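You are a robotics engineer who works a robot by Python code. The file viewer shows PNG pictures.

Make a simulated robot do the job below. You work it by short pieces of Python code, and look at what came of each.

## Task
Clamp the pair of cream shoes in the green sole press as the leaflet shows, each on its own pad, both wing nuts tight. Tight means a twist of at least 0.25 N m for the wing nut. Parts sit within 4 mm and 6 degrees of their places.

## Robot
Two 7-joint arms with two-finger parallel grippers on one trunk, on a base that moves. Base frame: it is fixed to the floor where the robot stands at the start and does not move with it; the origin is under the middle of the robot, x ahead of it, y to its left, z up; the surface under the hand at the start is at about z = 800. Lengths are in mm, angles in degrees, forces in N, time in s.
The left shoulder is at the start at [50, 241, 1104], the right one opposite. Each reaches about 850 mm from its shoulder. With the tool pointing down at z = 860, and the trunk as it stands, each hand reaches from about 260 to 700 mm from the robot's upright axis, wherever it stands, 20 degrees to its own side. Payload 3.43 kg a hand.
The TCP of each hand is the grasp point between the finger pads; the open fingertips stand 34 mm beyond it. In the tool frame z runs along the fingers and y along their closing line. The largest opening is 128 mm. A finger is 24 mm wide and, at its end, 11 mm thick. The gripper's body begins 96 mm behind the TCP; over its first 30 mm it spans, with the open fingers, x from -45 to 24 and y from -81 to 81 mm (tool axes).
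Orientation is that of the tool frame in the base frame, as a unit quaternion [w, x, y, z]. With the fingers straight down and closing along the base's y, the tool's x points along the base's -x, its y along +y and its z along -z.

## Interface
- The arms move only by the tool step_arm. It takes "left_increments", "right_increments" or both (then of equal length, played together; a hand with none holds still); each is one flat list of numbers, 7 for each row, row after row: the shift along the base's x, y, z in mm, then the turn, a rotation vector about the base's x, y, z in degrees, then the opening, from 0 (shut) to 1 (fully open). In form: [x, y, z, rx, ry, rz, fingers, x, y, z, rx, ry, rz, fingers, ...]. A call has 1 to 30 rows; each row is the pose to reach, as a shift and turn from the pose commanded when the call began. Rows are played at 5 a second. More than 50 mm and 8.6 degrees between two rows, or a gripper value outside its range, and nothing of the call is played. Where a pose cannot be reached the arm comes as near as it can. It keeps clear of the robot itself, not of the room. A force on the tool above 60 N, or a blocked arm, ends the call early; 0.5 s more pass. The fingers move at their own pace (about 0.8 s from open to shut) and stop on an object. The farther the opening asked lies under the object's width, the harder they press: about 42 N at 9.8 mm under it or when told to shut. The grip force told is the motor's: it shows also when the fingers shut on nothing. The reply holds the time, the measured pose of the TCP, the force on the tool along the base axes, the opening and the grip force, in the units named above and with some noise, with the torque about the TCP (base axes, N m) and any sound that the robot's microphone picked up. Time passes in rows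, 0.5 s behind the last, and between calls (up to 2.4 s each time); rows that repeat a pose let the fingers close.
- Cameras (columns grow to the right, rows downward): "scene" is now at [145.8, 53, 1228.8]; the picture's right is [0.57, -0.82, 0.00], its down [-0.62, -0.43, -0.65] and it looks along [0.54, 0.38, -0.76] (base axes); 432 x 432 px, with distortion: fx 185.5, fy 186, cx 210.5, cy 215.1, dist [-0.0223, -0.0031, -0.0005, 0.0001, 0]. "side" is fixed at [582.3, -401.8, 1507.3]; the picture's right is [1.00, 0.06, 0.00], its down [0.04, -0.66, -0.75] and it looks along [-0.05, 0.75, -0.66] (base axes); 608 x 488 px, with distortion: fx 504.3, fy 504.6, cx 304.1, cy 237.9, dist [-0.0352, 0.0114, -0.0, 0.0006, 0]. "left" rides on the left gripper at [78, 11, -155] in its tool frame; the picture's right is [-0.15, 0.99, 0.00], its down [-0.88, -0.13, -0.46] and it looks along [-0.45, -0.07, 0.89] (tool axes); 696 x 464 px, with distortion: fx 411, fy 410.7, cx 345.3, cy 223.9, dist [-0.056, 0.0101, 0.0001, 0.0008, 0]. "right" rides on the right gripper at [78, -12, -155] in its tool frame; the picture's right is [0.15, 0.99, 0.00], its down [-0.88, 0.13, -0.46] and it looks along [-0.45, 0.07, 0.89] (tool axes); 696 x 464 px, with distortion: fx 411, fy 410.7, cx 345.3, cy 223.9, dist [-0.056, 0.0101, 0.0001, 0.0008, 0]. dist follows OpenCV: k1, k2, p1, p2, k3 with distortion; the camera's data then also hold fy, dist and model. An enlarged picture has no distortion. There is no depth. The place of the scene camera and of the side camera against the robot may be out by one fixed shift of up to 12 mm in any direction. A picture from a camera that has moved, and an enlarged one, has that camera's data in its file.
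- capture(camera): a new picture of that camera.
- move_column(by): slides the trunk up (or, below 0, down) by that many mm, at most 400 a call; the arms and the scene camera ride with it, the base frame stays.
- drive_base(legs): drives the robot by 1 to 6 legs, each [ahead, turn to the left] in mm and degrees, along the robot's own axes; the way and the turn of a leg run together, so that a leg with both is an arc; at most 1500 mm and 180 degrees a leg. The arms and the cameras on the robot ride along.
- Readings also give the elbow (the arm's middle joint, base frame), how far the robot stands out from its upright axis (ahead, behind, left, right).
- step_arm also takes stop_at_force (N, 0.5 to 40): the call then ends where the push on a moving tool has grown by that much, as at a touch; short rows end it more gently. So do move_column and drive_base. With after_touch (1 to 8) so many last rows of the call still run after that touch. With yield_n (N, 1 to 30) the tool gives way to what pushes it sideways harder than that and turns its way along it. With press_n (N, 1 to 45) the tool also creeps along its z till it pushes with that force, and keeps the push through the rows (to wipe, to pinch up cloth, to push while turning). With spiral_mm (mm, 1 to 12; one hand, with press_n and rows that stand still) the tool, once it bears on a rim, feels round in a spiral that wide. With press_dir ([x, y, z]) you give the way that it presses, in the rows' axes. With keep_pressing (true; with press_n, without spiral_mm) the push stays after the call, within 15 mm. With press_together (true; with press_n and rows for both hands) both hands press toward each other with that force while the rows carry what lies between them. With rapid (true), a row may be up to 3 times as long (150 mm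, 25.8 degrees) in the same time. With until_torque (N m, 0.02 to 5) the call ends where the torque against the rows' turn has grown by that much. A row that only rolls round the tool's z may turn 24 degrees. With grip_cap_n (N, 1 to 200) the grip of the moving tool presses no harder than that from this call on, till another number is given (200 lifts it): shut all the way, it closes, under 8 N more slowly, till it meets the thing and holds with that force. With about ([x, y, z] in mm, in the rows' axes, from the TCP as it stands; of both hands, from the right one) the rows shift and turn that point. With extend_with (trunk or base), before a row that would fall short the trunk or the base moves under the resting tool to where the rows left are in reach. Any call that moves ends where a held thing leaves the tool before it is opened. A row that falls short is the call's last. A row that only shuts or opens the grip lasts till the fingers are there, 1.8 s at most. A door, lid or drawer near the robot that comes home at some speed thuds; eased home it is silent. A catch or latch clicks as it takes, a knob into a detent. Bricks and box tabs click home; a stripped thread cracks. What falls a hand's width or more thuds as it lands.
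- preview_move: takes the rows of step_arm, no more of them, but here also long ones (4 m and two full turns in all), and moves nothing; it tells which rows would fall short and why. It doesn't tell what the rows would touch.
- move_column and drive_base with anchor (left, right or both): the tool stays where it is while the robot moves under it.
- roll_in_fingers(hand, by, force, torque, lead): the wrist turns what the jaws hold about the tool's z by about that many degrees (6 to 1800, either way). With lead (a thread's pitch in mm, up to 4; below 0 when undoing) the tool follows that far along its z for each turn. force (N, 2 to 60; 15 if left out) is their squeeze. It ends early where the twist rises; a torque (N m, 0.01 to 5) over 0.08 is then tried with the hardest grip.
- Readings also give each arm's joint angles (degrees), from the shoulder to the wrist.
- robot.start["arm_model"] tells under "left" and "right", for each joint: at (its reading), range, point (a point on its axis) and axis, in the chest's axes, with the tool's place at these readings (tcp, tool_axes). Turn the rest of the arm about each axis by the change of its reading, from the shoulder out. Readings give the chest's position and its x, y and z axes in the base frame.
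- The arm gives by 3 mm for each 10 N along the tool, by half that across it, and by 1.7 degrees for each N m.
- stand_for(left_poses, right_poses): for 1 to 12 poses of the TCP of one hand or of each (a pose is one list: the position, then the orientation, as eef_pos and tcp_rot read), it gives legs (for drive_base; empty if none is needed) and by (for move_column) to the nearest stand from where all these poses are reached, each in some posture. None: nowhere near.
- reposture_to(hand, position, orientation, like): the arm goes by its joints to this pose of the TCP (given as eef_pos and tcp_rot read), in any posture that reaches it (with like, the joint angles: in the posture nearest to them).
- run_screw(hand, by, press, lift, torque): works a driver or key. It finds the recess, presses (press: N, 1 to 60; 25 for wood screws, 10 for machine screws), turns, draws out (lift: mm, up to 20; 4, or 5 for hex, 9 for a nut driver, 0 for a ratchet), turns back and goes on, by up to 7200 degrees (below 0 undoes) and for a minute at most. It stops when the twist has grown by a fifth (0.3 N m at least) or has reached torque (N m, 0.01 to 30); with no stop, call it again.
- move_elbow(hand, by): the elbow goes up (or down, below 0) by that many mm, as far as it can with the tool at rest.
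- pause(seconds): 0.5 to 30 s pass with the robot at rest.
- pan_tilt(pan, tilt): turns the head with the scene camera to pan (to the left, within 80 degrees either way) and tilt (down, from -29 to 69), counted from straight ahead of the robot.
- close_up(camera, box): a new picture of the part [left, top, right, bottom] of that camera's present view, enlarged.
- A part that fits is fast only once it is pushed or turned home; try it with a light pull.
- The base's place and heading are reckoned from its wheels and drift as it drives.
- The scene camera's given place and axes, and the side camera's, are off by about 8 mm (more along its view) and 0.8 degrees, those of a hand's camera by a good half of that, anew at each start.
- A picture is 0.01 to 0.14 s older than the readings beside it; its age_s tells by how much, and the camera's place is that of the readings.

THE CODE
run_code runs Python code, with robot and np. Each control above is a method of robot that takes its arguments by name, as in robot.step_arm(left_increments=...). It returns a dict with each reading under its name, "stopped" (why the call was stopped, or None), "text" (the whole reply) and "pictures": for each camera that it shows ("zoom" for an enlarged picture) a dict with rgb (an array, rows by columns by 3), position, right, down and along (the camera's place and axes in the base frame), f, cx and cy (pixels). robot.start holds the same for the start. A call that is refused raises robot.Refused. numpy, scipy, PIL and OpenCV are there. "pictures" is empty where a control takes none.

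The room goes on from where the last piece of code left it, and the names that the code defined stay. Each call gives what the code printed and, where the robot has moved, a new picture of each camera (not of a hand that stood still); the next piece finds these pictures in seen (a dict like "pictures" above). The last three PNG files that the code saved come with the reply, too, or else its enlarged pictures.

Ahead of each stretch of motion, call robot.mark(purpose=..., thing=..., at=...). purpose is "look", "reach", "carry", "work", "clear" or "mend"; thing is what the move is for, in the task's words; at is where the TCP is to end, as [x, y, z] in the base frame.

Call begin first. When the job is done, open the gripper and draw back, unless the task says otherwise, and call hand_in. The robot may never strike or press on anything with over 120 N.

Request:
begin()

```text
The code runs in /workdir/runs/start0.
clock: 0.0
left_eef_pos: [376.2, 426.9, 1121.1]
left_tcp_rot: [0.0, 0.001, 1.0, 0.0]
left_force: [0.8, 0.2, 0.3]
left_moment: [0.01, 0.02, 0.04]
left_gripper_width: 127.8
left_gripper_force: 0.1
left_joint angles: [-7.0, 125.3, 23.8, 92.1, 126.4, -101.2, 15.5]
left_elbow: [90.8, 489.2, 1285.7]
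right_eef_pos: [372.8, 1.1, 1097.8]
right_tcp_rot: [0.0, 0.001, 1.0, 0.0]
right_force: [0.8, 0.2, -0.2]
right_moment: [0.03, 0.02, -0.01]
right_gripper_width: 127.8
right_gripper_force: 0.0
right_joint angles: [106.8, 8.1, -66.5, 88.6, -72.3, 115.2, -92.0]
right_elbow: [346.5, -265.1, 1200.9]
trunk travel left (down, up): [-275.0, 126.0]
robot x, y, heading: [-2.4, 3.7, 0.1]
stands out: [421.0, 280.0, 559.0, 330.0]
chest position: [-0.9, -0.5, 1103.3]
chest axes: [[1.0, 0.0, 0.0], [0.0, 1.0, 0.0], [0.0, 0.0, 1.0]]
head pan, tilt: [35.0, 49.1]
at 0 s; pictures: scene, right, left, side
```

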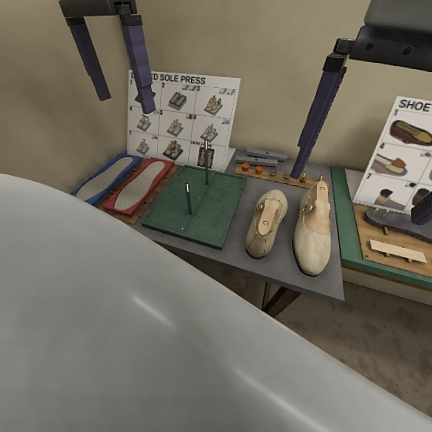

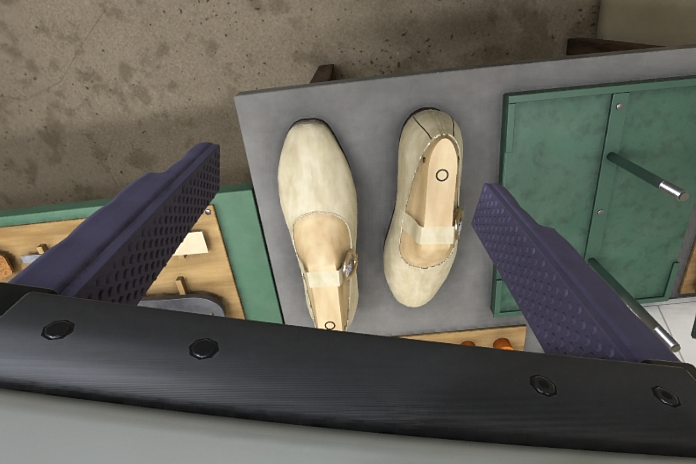

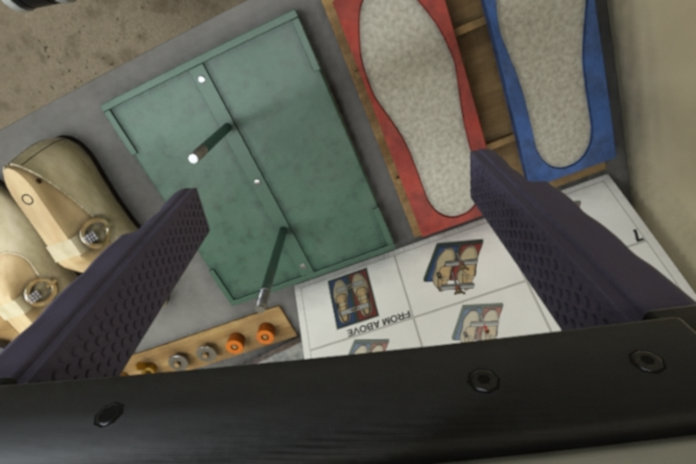

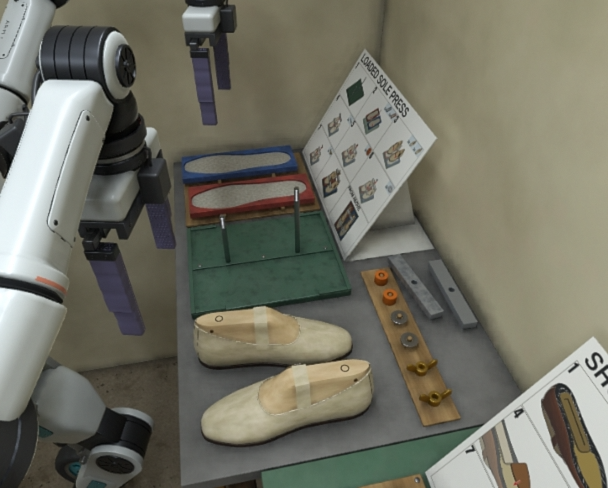

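```python
from PIL import Image
print(robot.start.keys())
def save(p,name,scale=1):
    im=Image.fromarray(np.asarray(p['rgb']).astype(np.uint8))
    if scale!=1: im=im.resize((int(im.width*scale),int(im.height*scale)),Image.LANCZOS)
    im.save(name)
r=robot.close_up(camera='scene',box=[120,65,245,180]); print(r['text']); save(r['pictures']['zoom'],'z1.png')
r=robot.close_up(camera='side',box=[295,40,445,265]); save(r['pictures']['zoom'],'z2.png')
r=robot.close_up(camera='left',box=[290,170,690,370]); save(r['pictures']['zoom'],'z3.png')
print({k:(v if k!='rgb' else v.shape) for k,v in r['pictures']['zoom'].items()})
```

```text
dict_keys(['stopped', 'text', 'clock', 'left_eef_pos', 'left_tcp_rot', 'left_force', 'left_moment', 'left_gripper_width', 'left_gripper_force', 'left_joint angles', 'left_elbow', 'right_eef_pos', 'right_tcp_rot', 'right_force', 'right_moment', 'right_gripper_width', 'right_gripper_force', 'right_joint angles', 'right_elbow', 'trunk travel left (down, up)', 'robot x, y, heading', 'stands out', 'chest position', 'chest axes', 'head pan, tilt', 'pictures', 'arm_model'])
3.38 times; it has an f, cx and cy of its own
{'position': array([ 298.1,  438.3, 1274.1]), 'right': array([ 0.146 ,  0.9893, -0.0015]), 'down': array([ 0.8805, -0.1292,  0.456 ]), 'along': array([ 0.4509, -0.0679, -0.8899]), 'f': 689.5, 'cx': 93.5, 'cy': 148.9, 'age_s': 0.042, 'rgb': (460, 696, 3)}
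at 0 s; pictures: z1.png, z2.png, z3.png
```

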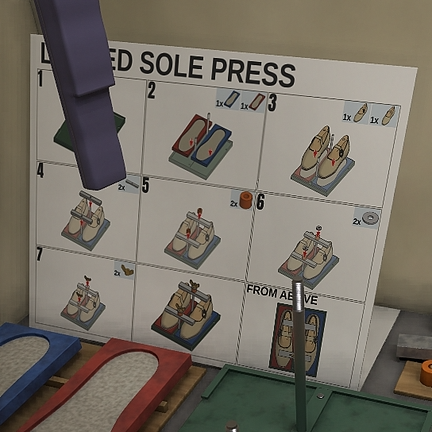

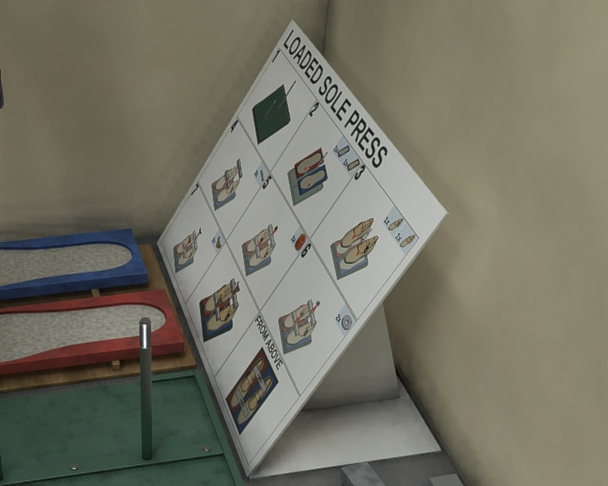

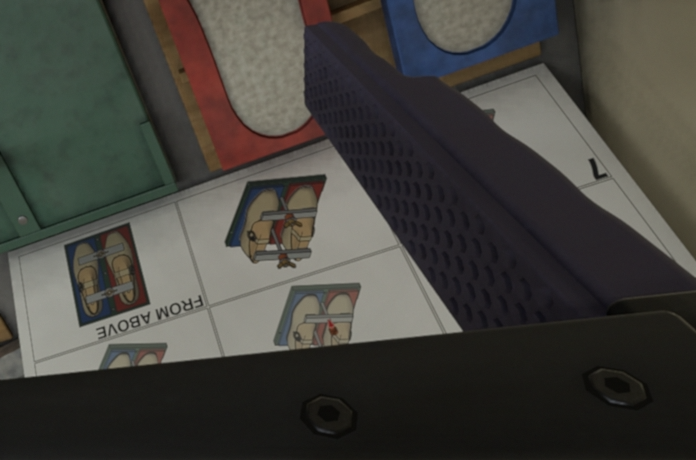

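```python
def zoom(cam,box):
    return robot.close_up(camera=cam,box=box)['pictures']['zoom']
def mosaic(ps,name,cols=2,scale=1):
    ims=[Image.fromarray(np.asarray(p['rgb'] if isinstance(p,dict) else p).astype(np.uint8)) for p in ps]
    w=max(i.width for i in ims);h=max(i.height for i in ims)
    rows=(len(ims)+cols-1)//cols
    M=Image.new('RGB',(w*cols,h*rows))
    for k,i in enumerate(ims): M.paste(i,((k%cols)*w,(k//cols)*h))
    if scale!=1: M=M.resize((int(M.width*scale),int(M.height*scale)),Image.LANCZOS)
    M.save(name)
a=zoom('left',[310,255,410,345]); a['rgb']=a['rgb'][::-1,::-1]
b=zoom('left',[410,230,510,310]); b['rgb']=b['rgb'][::-1,::-1]
mosaic([a,b],'z1.png',scale=1.3)
mosaic([zoom('scene',[160,83,200,123]),zoom('scene',[198,85,238,125]),zoom('scene',[128,105,168,145]),zoom('scene',[160,108,200,148]),zoom('scene',[195,112,235,152]),zoom('scene',[128,130,168,170])],'z2.png',cols=3,scale=1.2)
mosaic([zoom('side',[335,75,405,145]),zoom('side',[370,120,440,190]),zoom('side',[300,110,370,180]),zoom('side',[320,160,400,240])],'z3.png',cols=2,scale=1.2)
```

```text
at 0 s; pictures: z1.png, z2.png, z3.png
```

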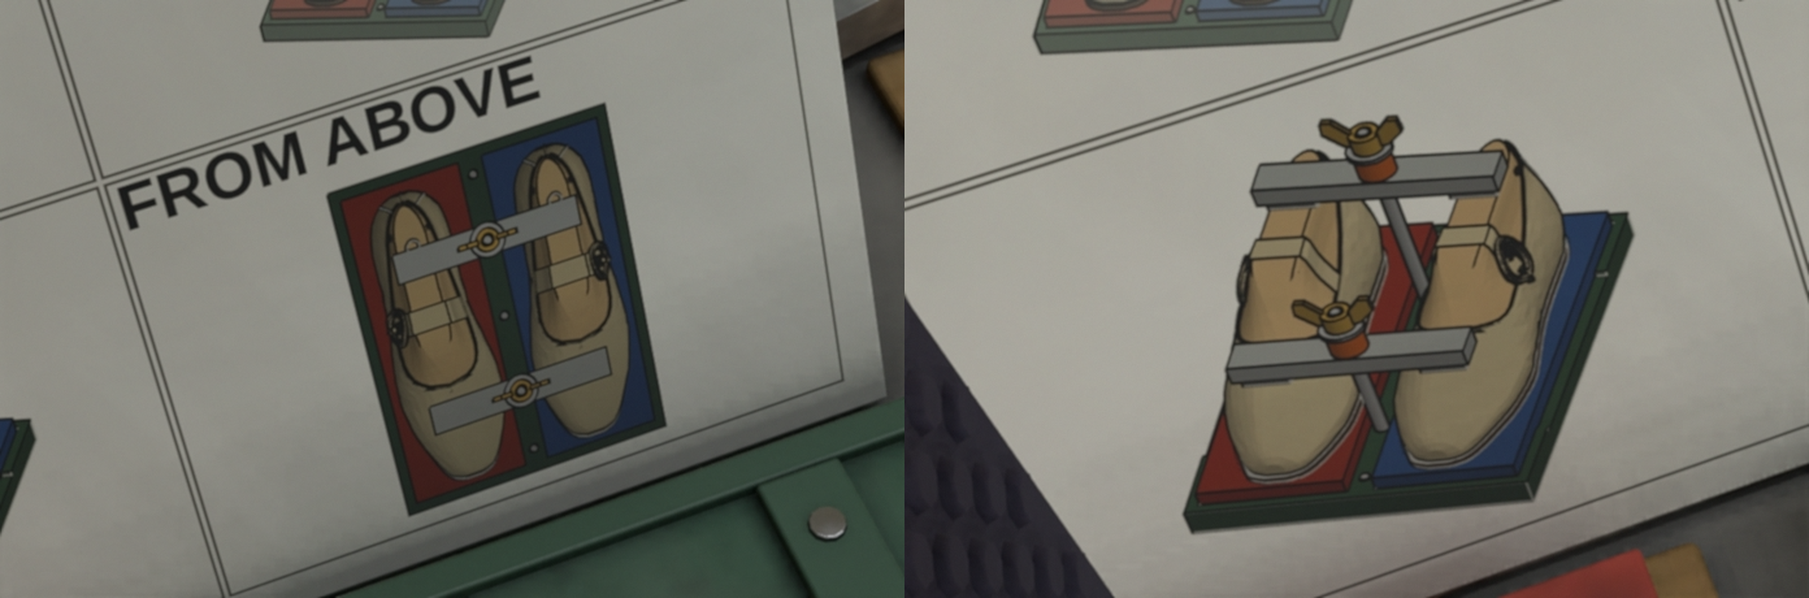

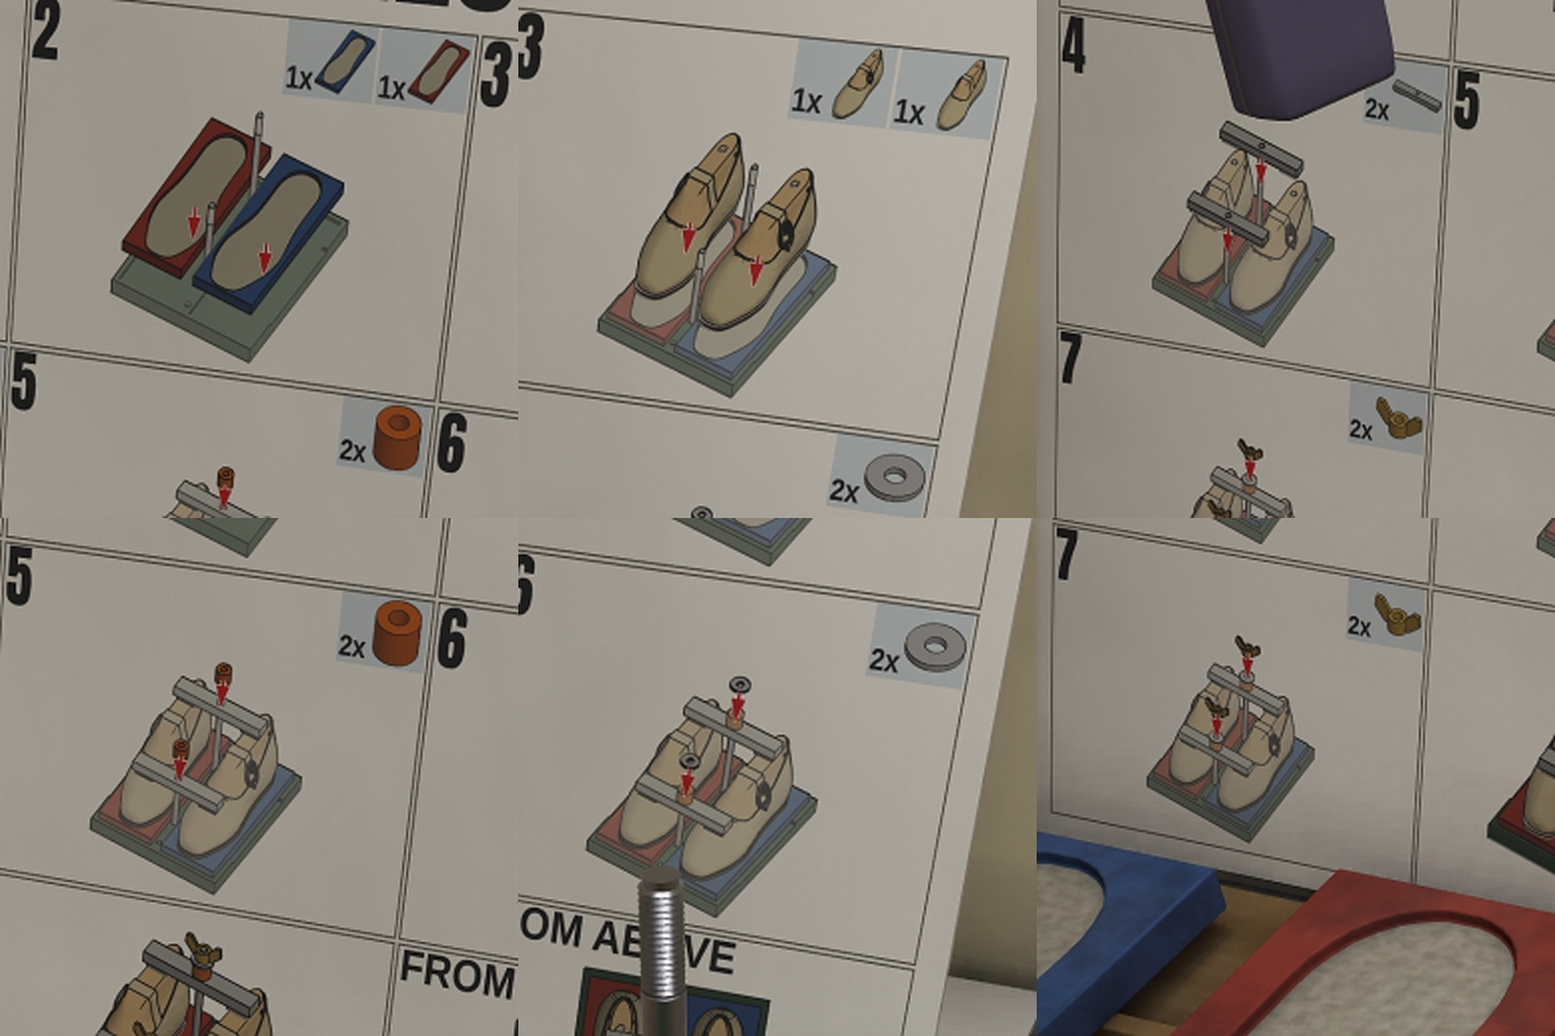

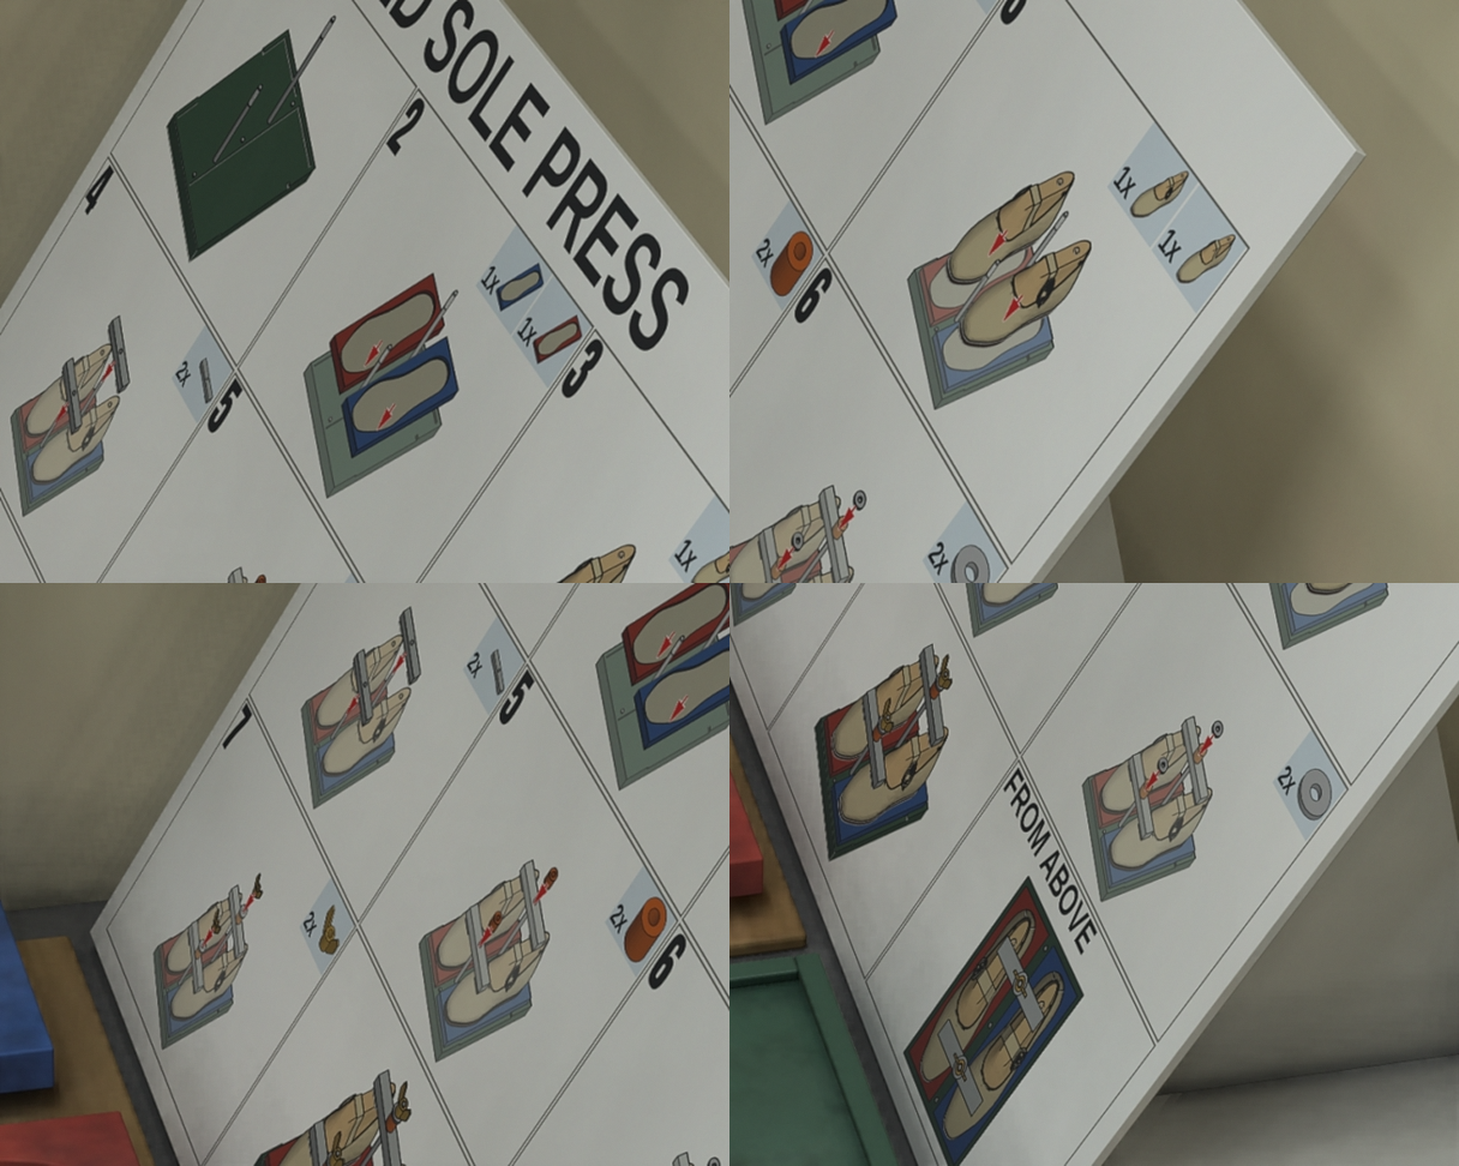

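```python
import cv2, json
from scipy.spatial.transform import Rotation as Rot
print(json.dumps(robot.start['arm_model'],default=lambda o:np.asarray(o).tolist()))
for c,p in robot.start['pictures'].items(): print(c,{k:(v if k!='rgb' else v.shape) for k,v in p.items()})
Z={}
Z['s_parts']=zoom('side',[350,240,490,340]); save(Z['s_parts'],'z1.png',2)
Z['s_parts2']=zoom('side',[370,320,490,430]); save(Z['s_parts2'],'z2.png',2)
Z['s_press']=zoom('side',[170,135,370,325]); save(Z['s_press'],'z3.png',2)
```

```text
{"left": {"at": [-6.99, 125.3, 23.81, 92.07, 126.4, -101.22, 15.54], "range": [[-66.0, 170.0], [-23.0, 147.0], [-147.0, 147.0], [2.0, 144.0], [-164.0, 164.0], [-115.0, 115.0], [-172.0, 172.0]], "point": [[50.0, 176.7, 0.0], [50.0, 241.1, 0.0], [56.5, 317.0, 53.3], [90.8, 489.5, 182.1], [183.6, 480.4, 212.4], [376.4, 426.8, 252.2], [376.4, 426.8, 197.2]], "axis": [[0.0, -1.0, 0.0], [0.9926, 0.0, -0.1218], [-0.0704, -0.8161, -0.5736], [0.3098, 0.5287, -0.7903], [-0.945, 0.2626, -0.1948], [-0.268, -0.9634, 0.0013], [0.0002, 0.0013, 1.0]], "slides": [false, false, false, false, false, false, false], "tcp": [376.3, 426.5, 16.2], "tool_axes": [[-1.0, 0.0001, 0.0002], [0.0001, 1.0, -0.0013], [-0.0002, -0.0013, -1.0]]}, "right": {"at": [106.78, 8.08, -66.54, 88.57, -72.3, 115.16, -92.04], "range": [[-66.0, 170.0], [-23.0, 147.0], [-147.0, 147.0], [2.0, 144.0], [-164.0, 164.0], [-115.0, 115.0], [-172.0, 172.0]], "point": [[50.0, -176.8, 0.0], [50.0, -241.2, 0.0], [138.2, -254.2, 26.6], [344.0, -266.6, 97.0], [366.1, -183.0, 143.3], [372.7, 1.5, 230.1], [372.7, 1.5, 175.1]], "axis": [[0.0, -1.0, 0.0], [0.2887, 0.0, -0.9574], [0.9479, -0.1406, 0.2858], [-0.3184, -0.3941, 0.8621], [0.0323, 0.9044, 0.4254], [-0.9994, 0.0357, -0.0001], [0.0001, 0.0002, -1.0]], "slides": [false, false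, false, false, false, false, false], "tcp": [372.7, 1.5, -5.9], "tool_axes": [[-1.0, 0.0002, -0.0001], [0.0002, 1.0, 0.0002], [0.0001, 0.0002, -1.0]]}}
scene {'position': array([ 145.8,   53. , 1228.8]), 'right': array([ 0.5738, -0.819 ,  0.    ]), 'down': array([-0.6195, -0.434 , -0.6541]), 'along': array([ 0.5358,  0.3753, -0.7564]), 'f': 185.5, 'cx': 210.5, 'cy': 215.1, 'fy': 186.0, 'dist': array([-0.0223, -0.0031, -0.0005,  0.0001,  0.    ]), 'model': 'radial', 'age_s': 0.033, 'rgb': (432, 432, 3)}
right {'position': array([ 295.2,  -10.6, 1251. ]), 'right': array([-1.474e-01,  9.890e-01, -4.000e-04]), 'down': array([0.8796, 0.1312, 0.4572]), 'along': array([ 0.4523,  0.067 , -0.8894]), 'f': 411.0, 'cx': 345.3, 'cy': 223.9, 'fy': 410.7, 'dist': array([-0.056 ,  0.0101,  0.0001,  0.0008,  0.    ]), 'model': 'radial', 'age_s': 0.033, 'rgb': (464, 696, 3)}
left {'position': array([ 298.1,  438.3, 1274.1]), 'right': array([ 0.146 ,  0.9893, -0.0015]), 'down': array([ 0.8805, -0.1292,  0.456 ]), 'along': array([ 0.4509, -0.0679, -0.8899]), 'f': 411.0, 'cx': 345.3, 'cy': 223.9, 'fy': 410.7, 'dist': array([-0.056 ,  0.0101,  0.0001,  0.0008,  0.    ]), 'model': 'radial', 'age_s': 0.042, 'rgb': (464, 696, 3)}
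side {'position': array([ 582.3, -401.8, 1507.3]), 'right': array([0.9982, 0.0599, 0.    ]), 'down': array([ 0.0395, -0.6579, -0.752 ]), 'along': array([-0.0451,  0.7507, -0.6591]), 'f': 504.3, 'cx': 304.1, 'cy': 237.9, 'fy': 504.6, 'dist': array([-0.0352,  0.0114, -0.    ,  0.0006,  0.    ]), 'model': 'radial', 'age_s': 0.063, 'rgb': (488, 608, 3)}
at 0 s; pictures: z1.png, z2.png, z3.png
```

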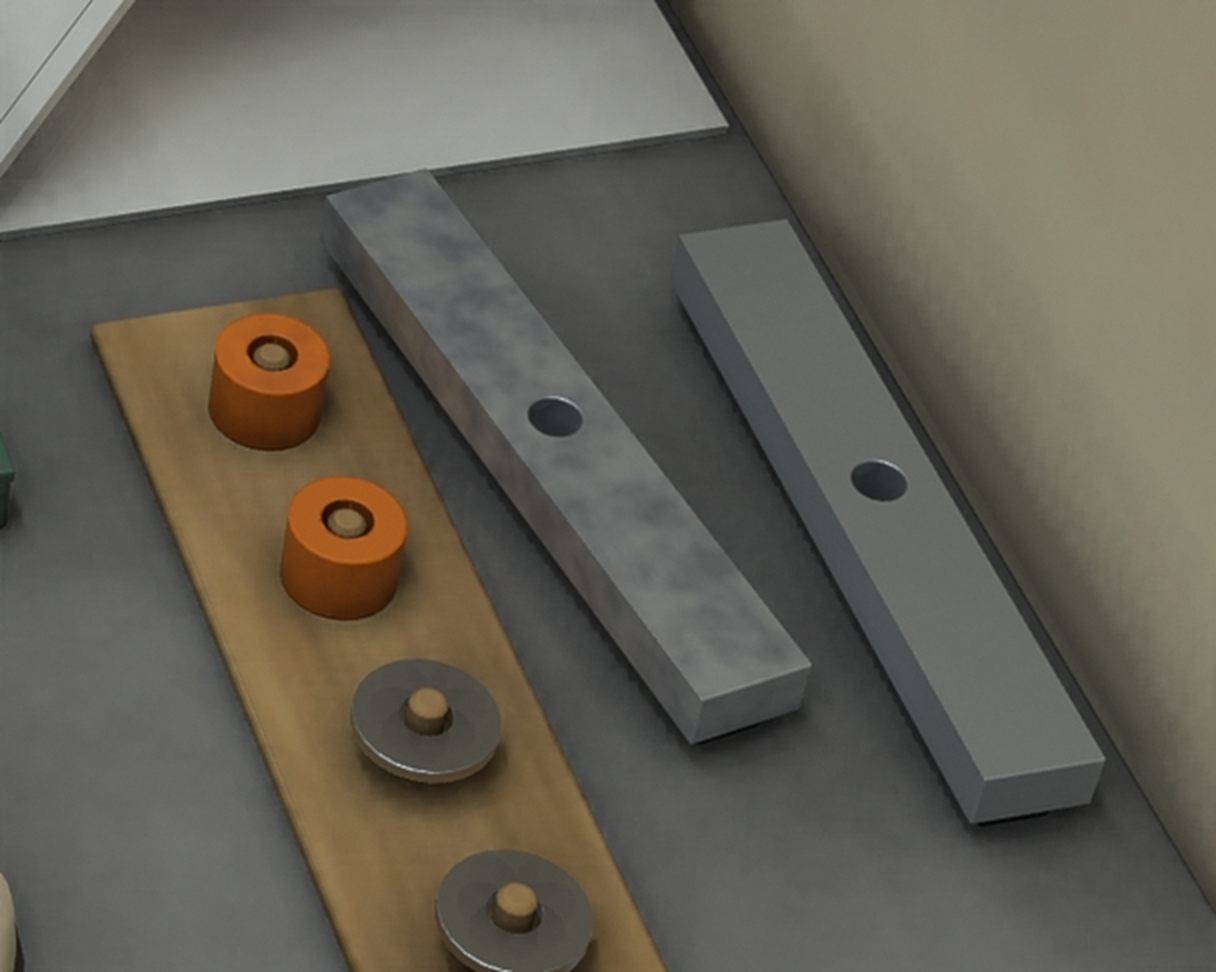

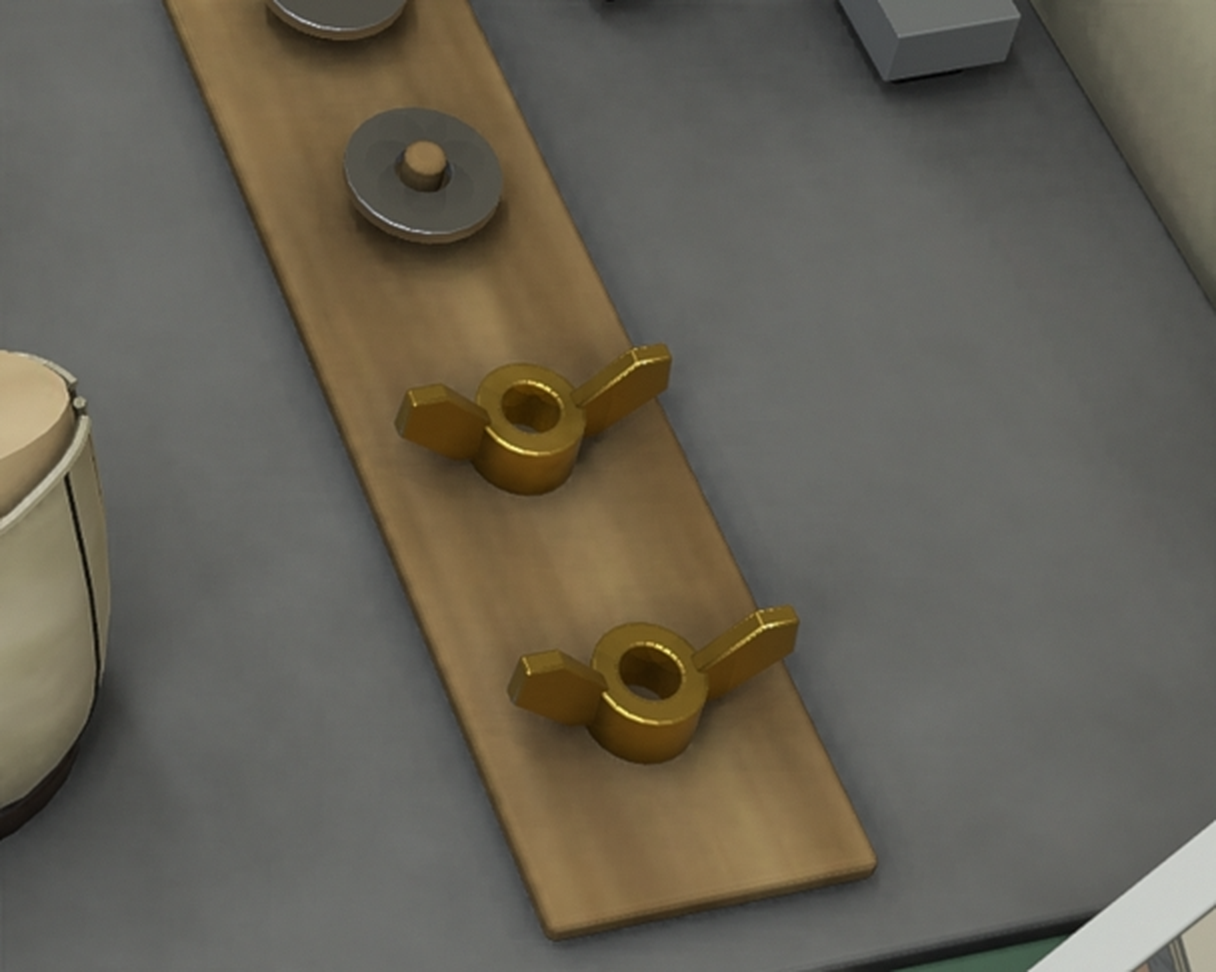

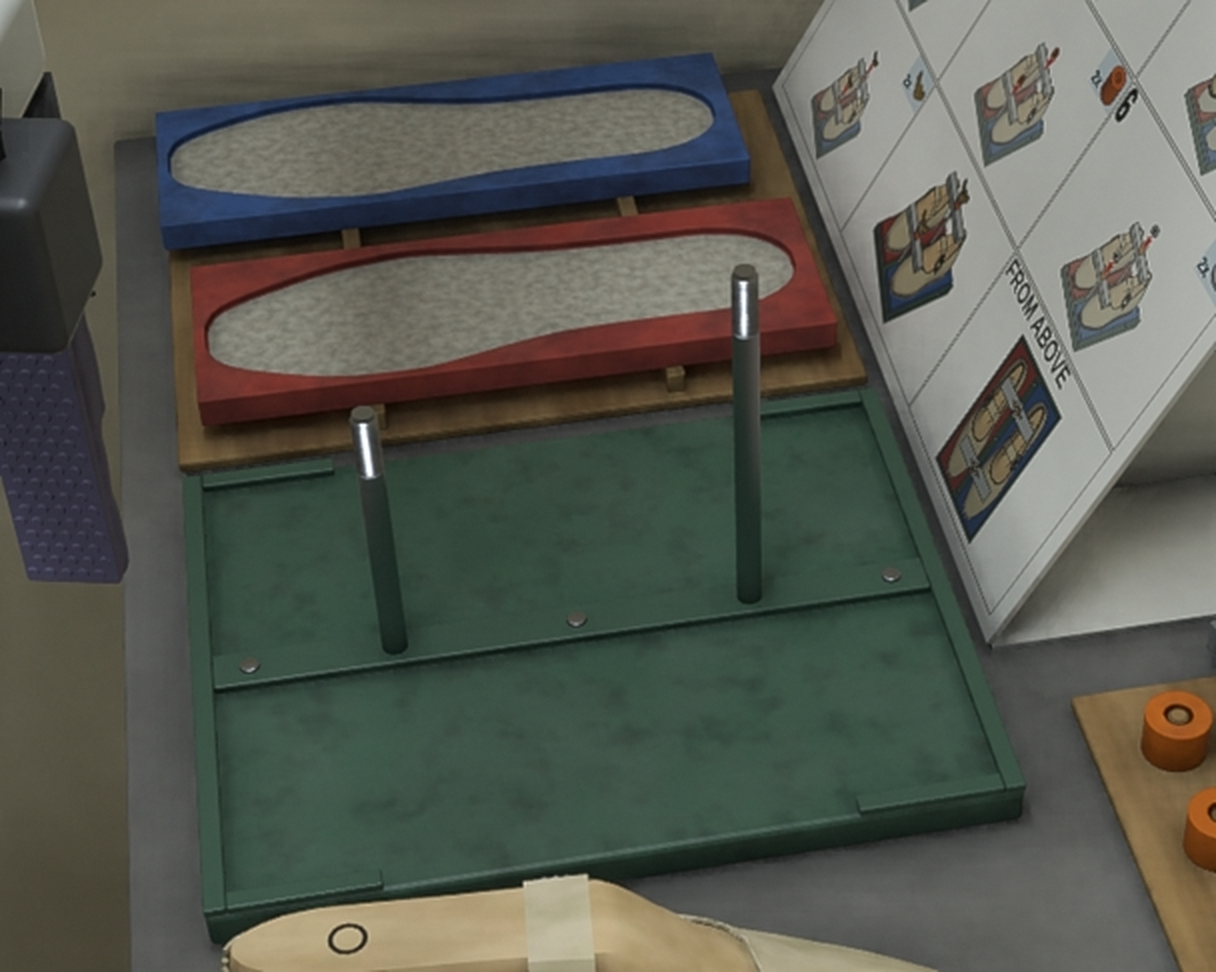

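```python
def ray(p,u,v):
    fy=p.get('fy',p['f'])
    if p.get('dist') is not None:
        K=np.array([[p['f'],0,p['cx']],[0,fy,p['cy']],[0,0,1.]])
        x,y=cv2.undistortPoints(np.array([[[u,v]]],float),K,np.array(p['dist'],float))[0,0]
    else:
        x,y=(u-p['cx'])/p['f'],(v-p['cy'])/fy
    d=x*np.array(p['right'])+y*np.array(p['down'])+np.array(p['along'])
    return np.array(p['position'],float),d/np.linalg.norm(d)
def proj(p,X):
    X=np.atleast_2d(np.array(X,float))-np.array(p['position'])
    z=X@np.array(p['along']);x=X@np.array(p['right'])/z;y=X@np.array(p['down'])/z
    if p.get('dist') is not None:
        k1,k2,p1,p2,k3=p['dist'];r2=x*x+y*y;g=1+k1*r2+k2*r2*r2+k3*r2**3
        x,y=x*g+2*p1*x*y+p2*(r2+2*x*x),y*g+p1*(r2+2*y*y)+2*p2*x*y
    return np.c_[p['f']*x+p['cx'],p.get('fy',p['f'])*y+p['cy']]
def onz(p,u,v,z):
    o,d=ray(p,u,v);return o+d*(z-o[2])/d[2]
def tri(obs):
    A=np.zeros((3,3));b=np.zeros(3);R=[ray(*o) for o in obs]
    for o,d in R:
        M=np.eye(3)-np.outer(d,d);A+=M;b+=M@o
    X=np.linalg.solve(A,b)
    return X,[round(float(np.linalg.norm(np.cross(X-o,d))),1) for o,d in R]
np.set_printoptions(precision=2,suppress=True,linewidth=160)
Z['l_press']=zoom('left',[90,0,410,310]); save(Z['l_press'],'z1.png',2)
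Z['r_press']=zoom('right',[470,60,696,360]); save(Z['r_press'],'z2.png',2)
Z['c_press']=zoom('scene',[135,135,255,255]); save(Z['c_press'],'z3.png',2.5)
```

```text
at 0 s; pictures: z1.png, z2.png, z3.png
```

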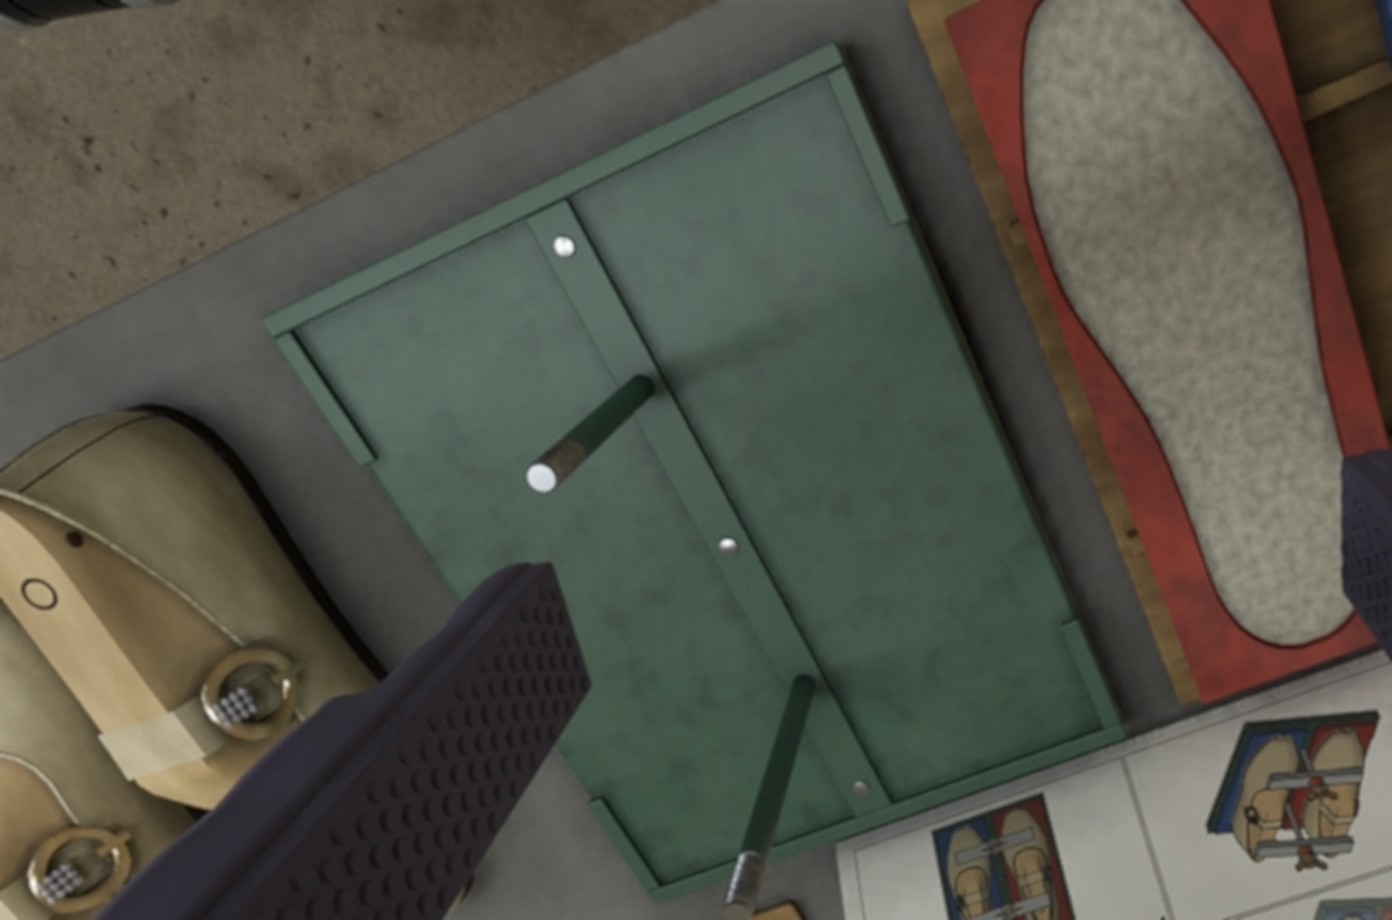

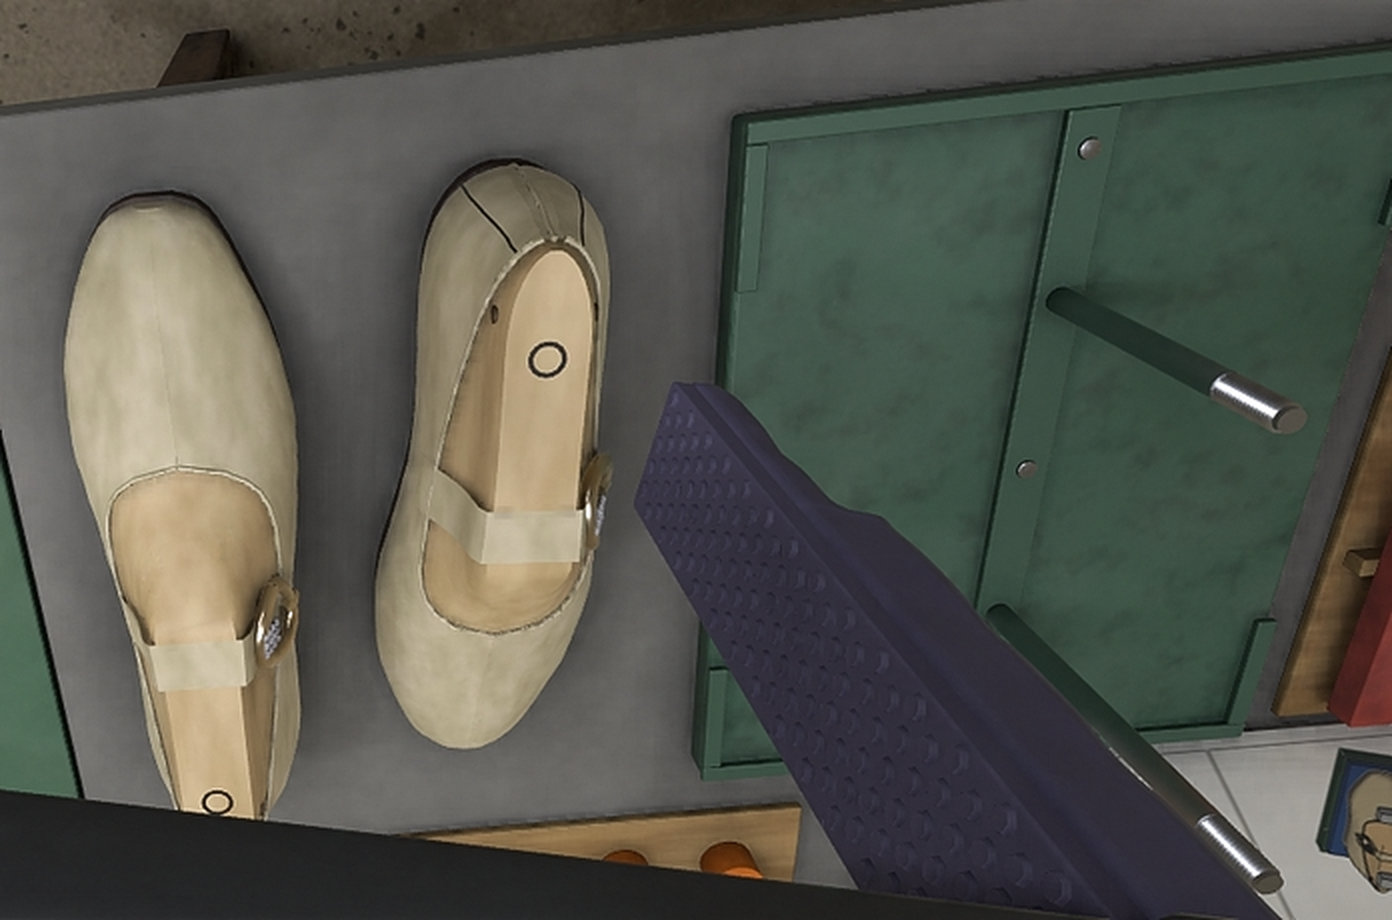

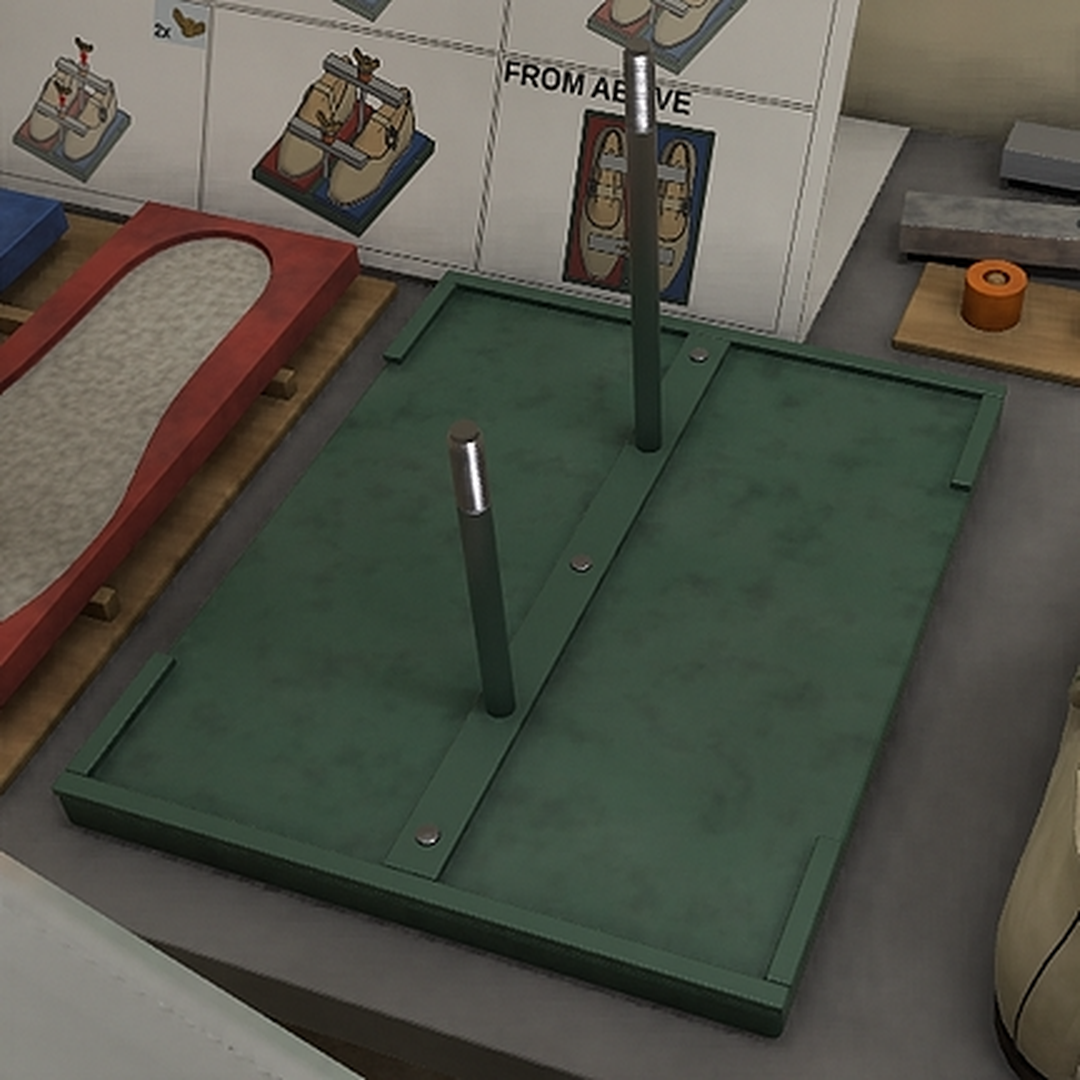

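```python
Z['s_shoes']=zoom('side',[180,295,390,455]); save(Z['s_shoes'],'z1.png',2)
Z['c_shoes']=zoom('scene',[230,165,345,280]); save(Z['c_shoes'],'z2.png',2.5)
Z['c_parts']=zoom('scene',[225,120,325,220]); save(Z['c_parts'],'z3.png',2.5)
```

```text
at 0 s; pictures: z1.png, z2.png, z3.png
```

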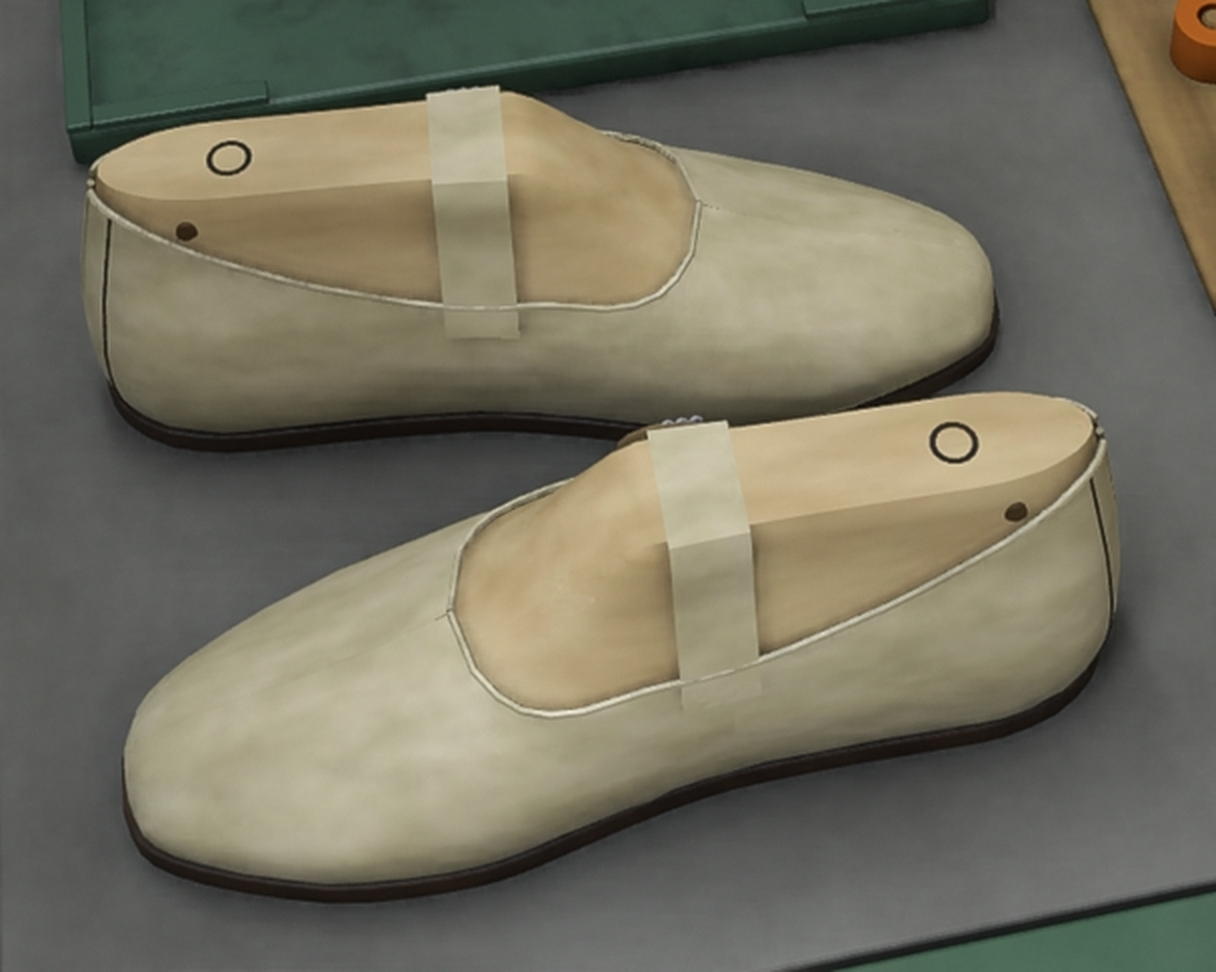

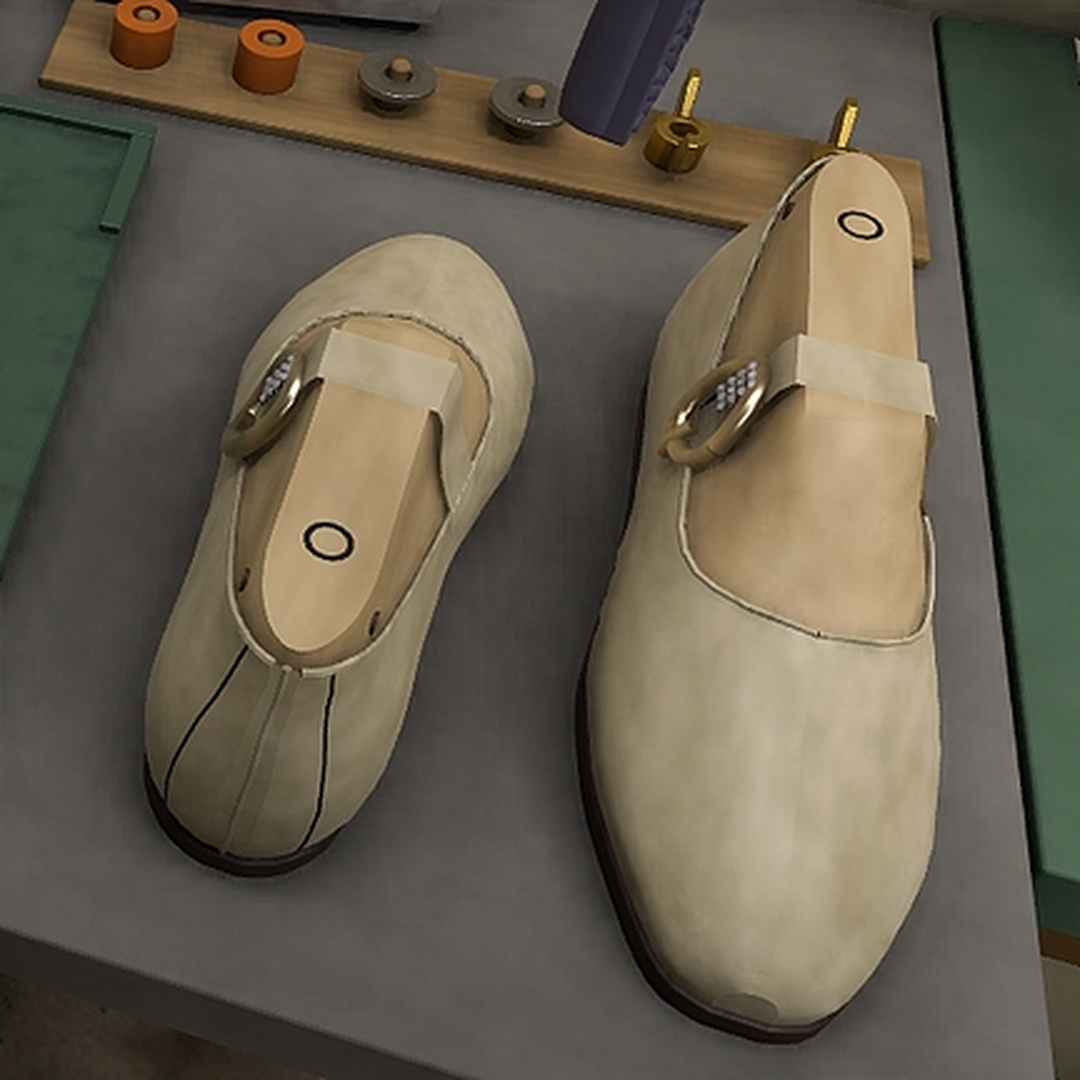

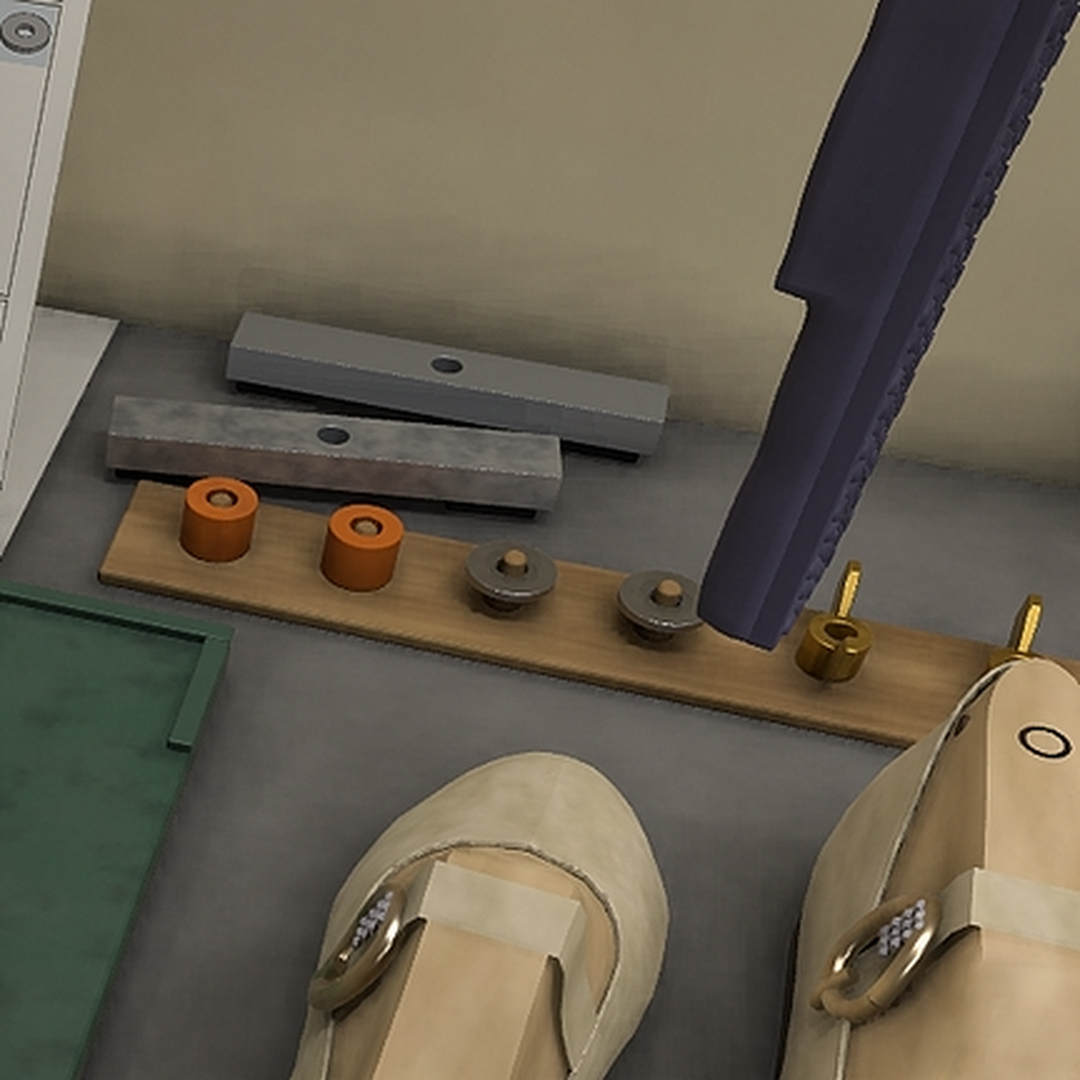

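```python
Z['l_pads']=zoom('left',[310,0,650,250]); save(Z['l_pads'],'z1.png',2)
Z['c_pads']=zoom('scene',[65,130,180,245]); save(Z['c_pads'],'z2.png',2.5)
Z['l_parts']=zoom('left',[110,270,320,400]); save(Z['l_parts'],'z3.png',2)
```

```text
at 0 s; pictures: z1.png, z2.png, z3.png
```

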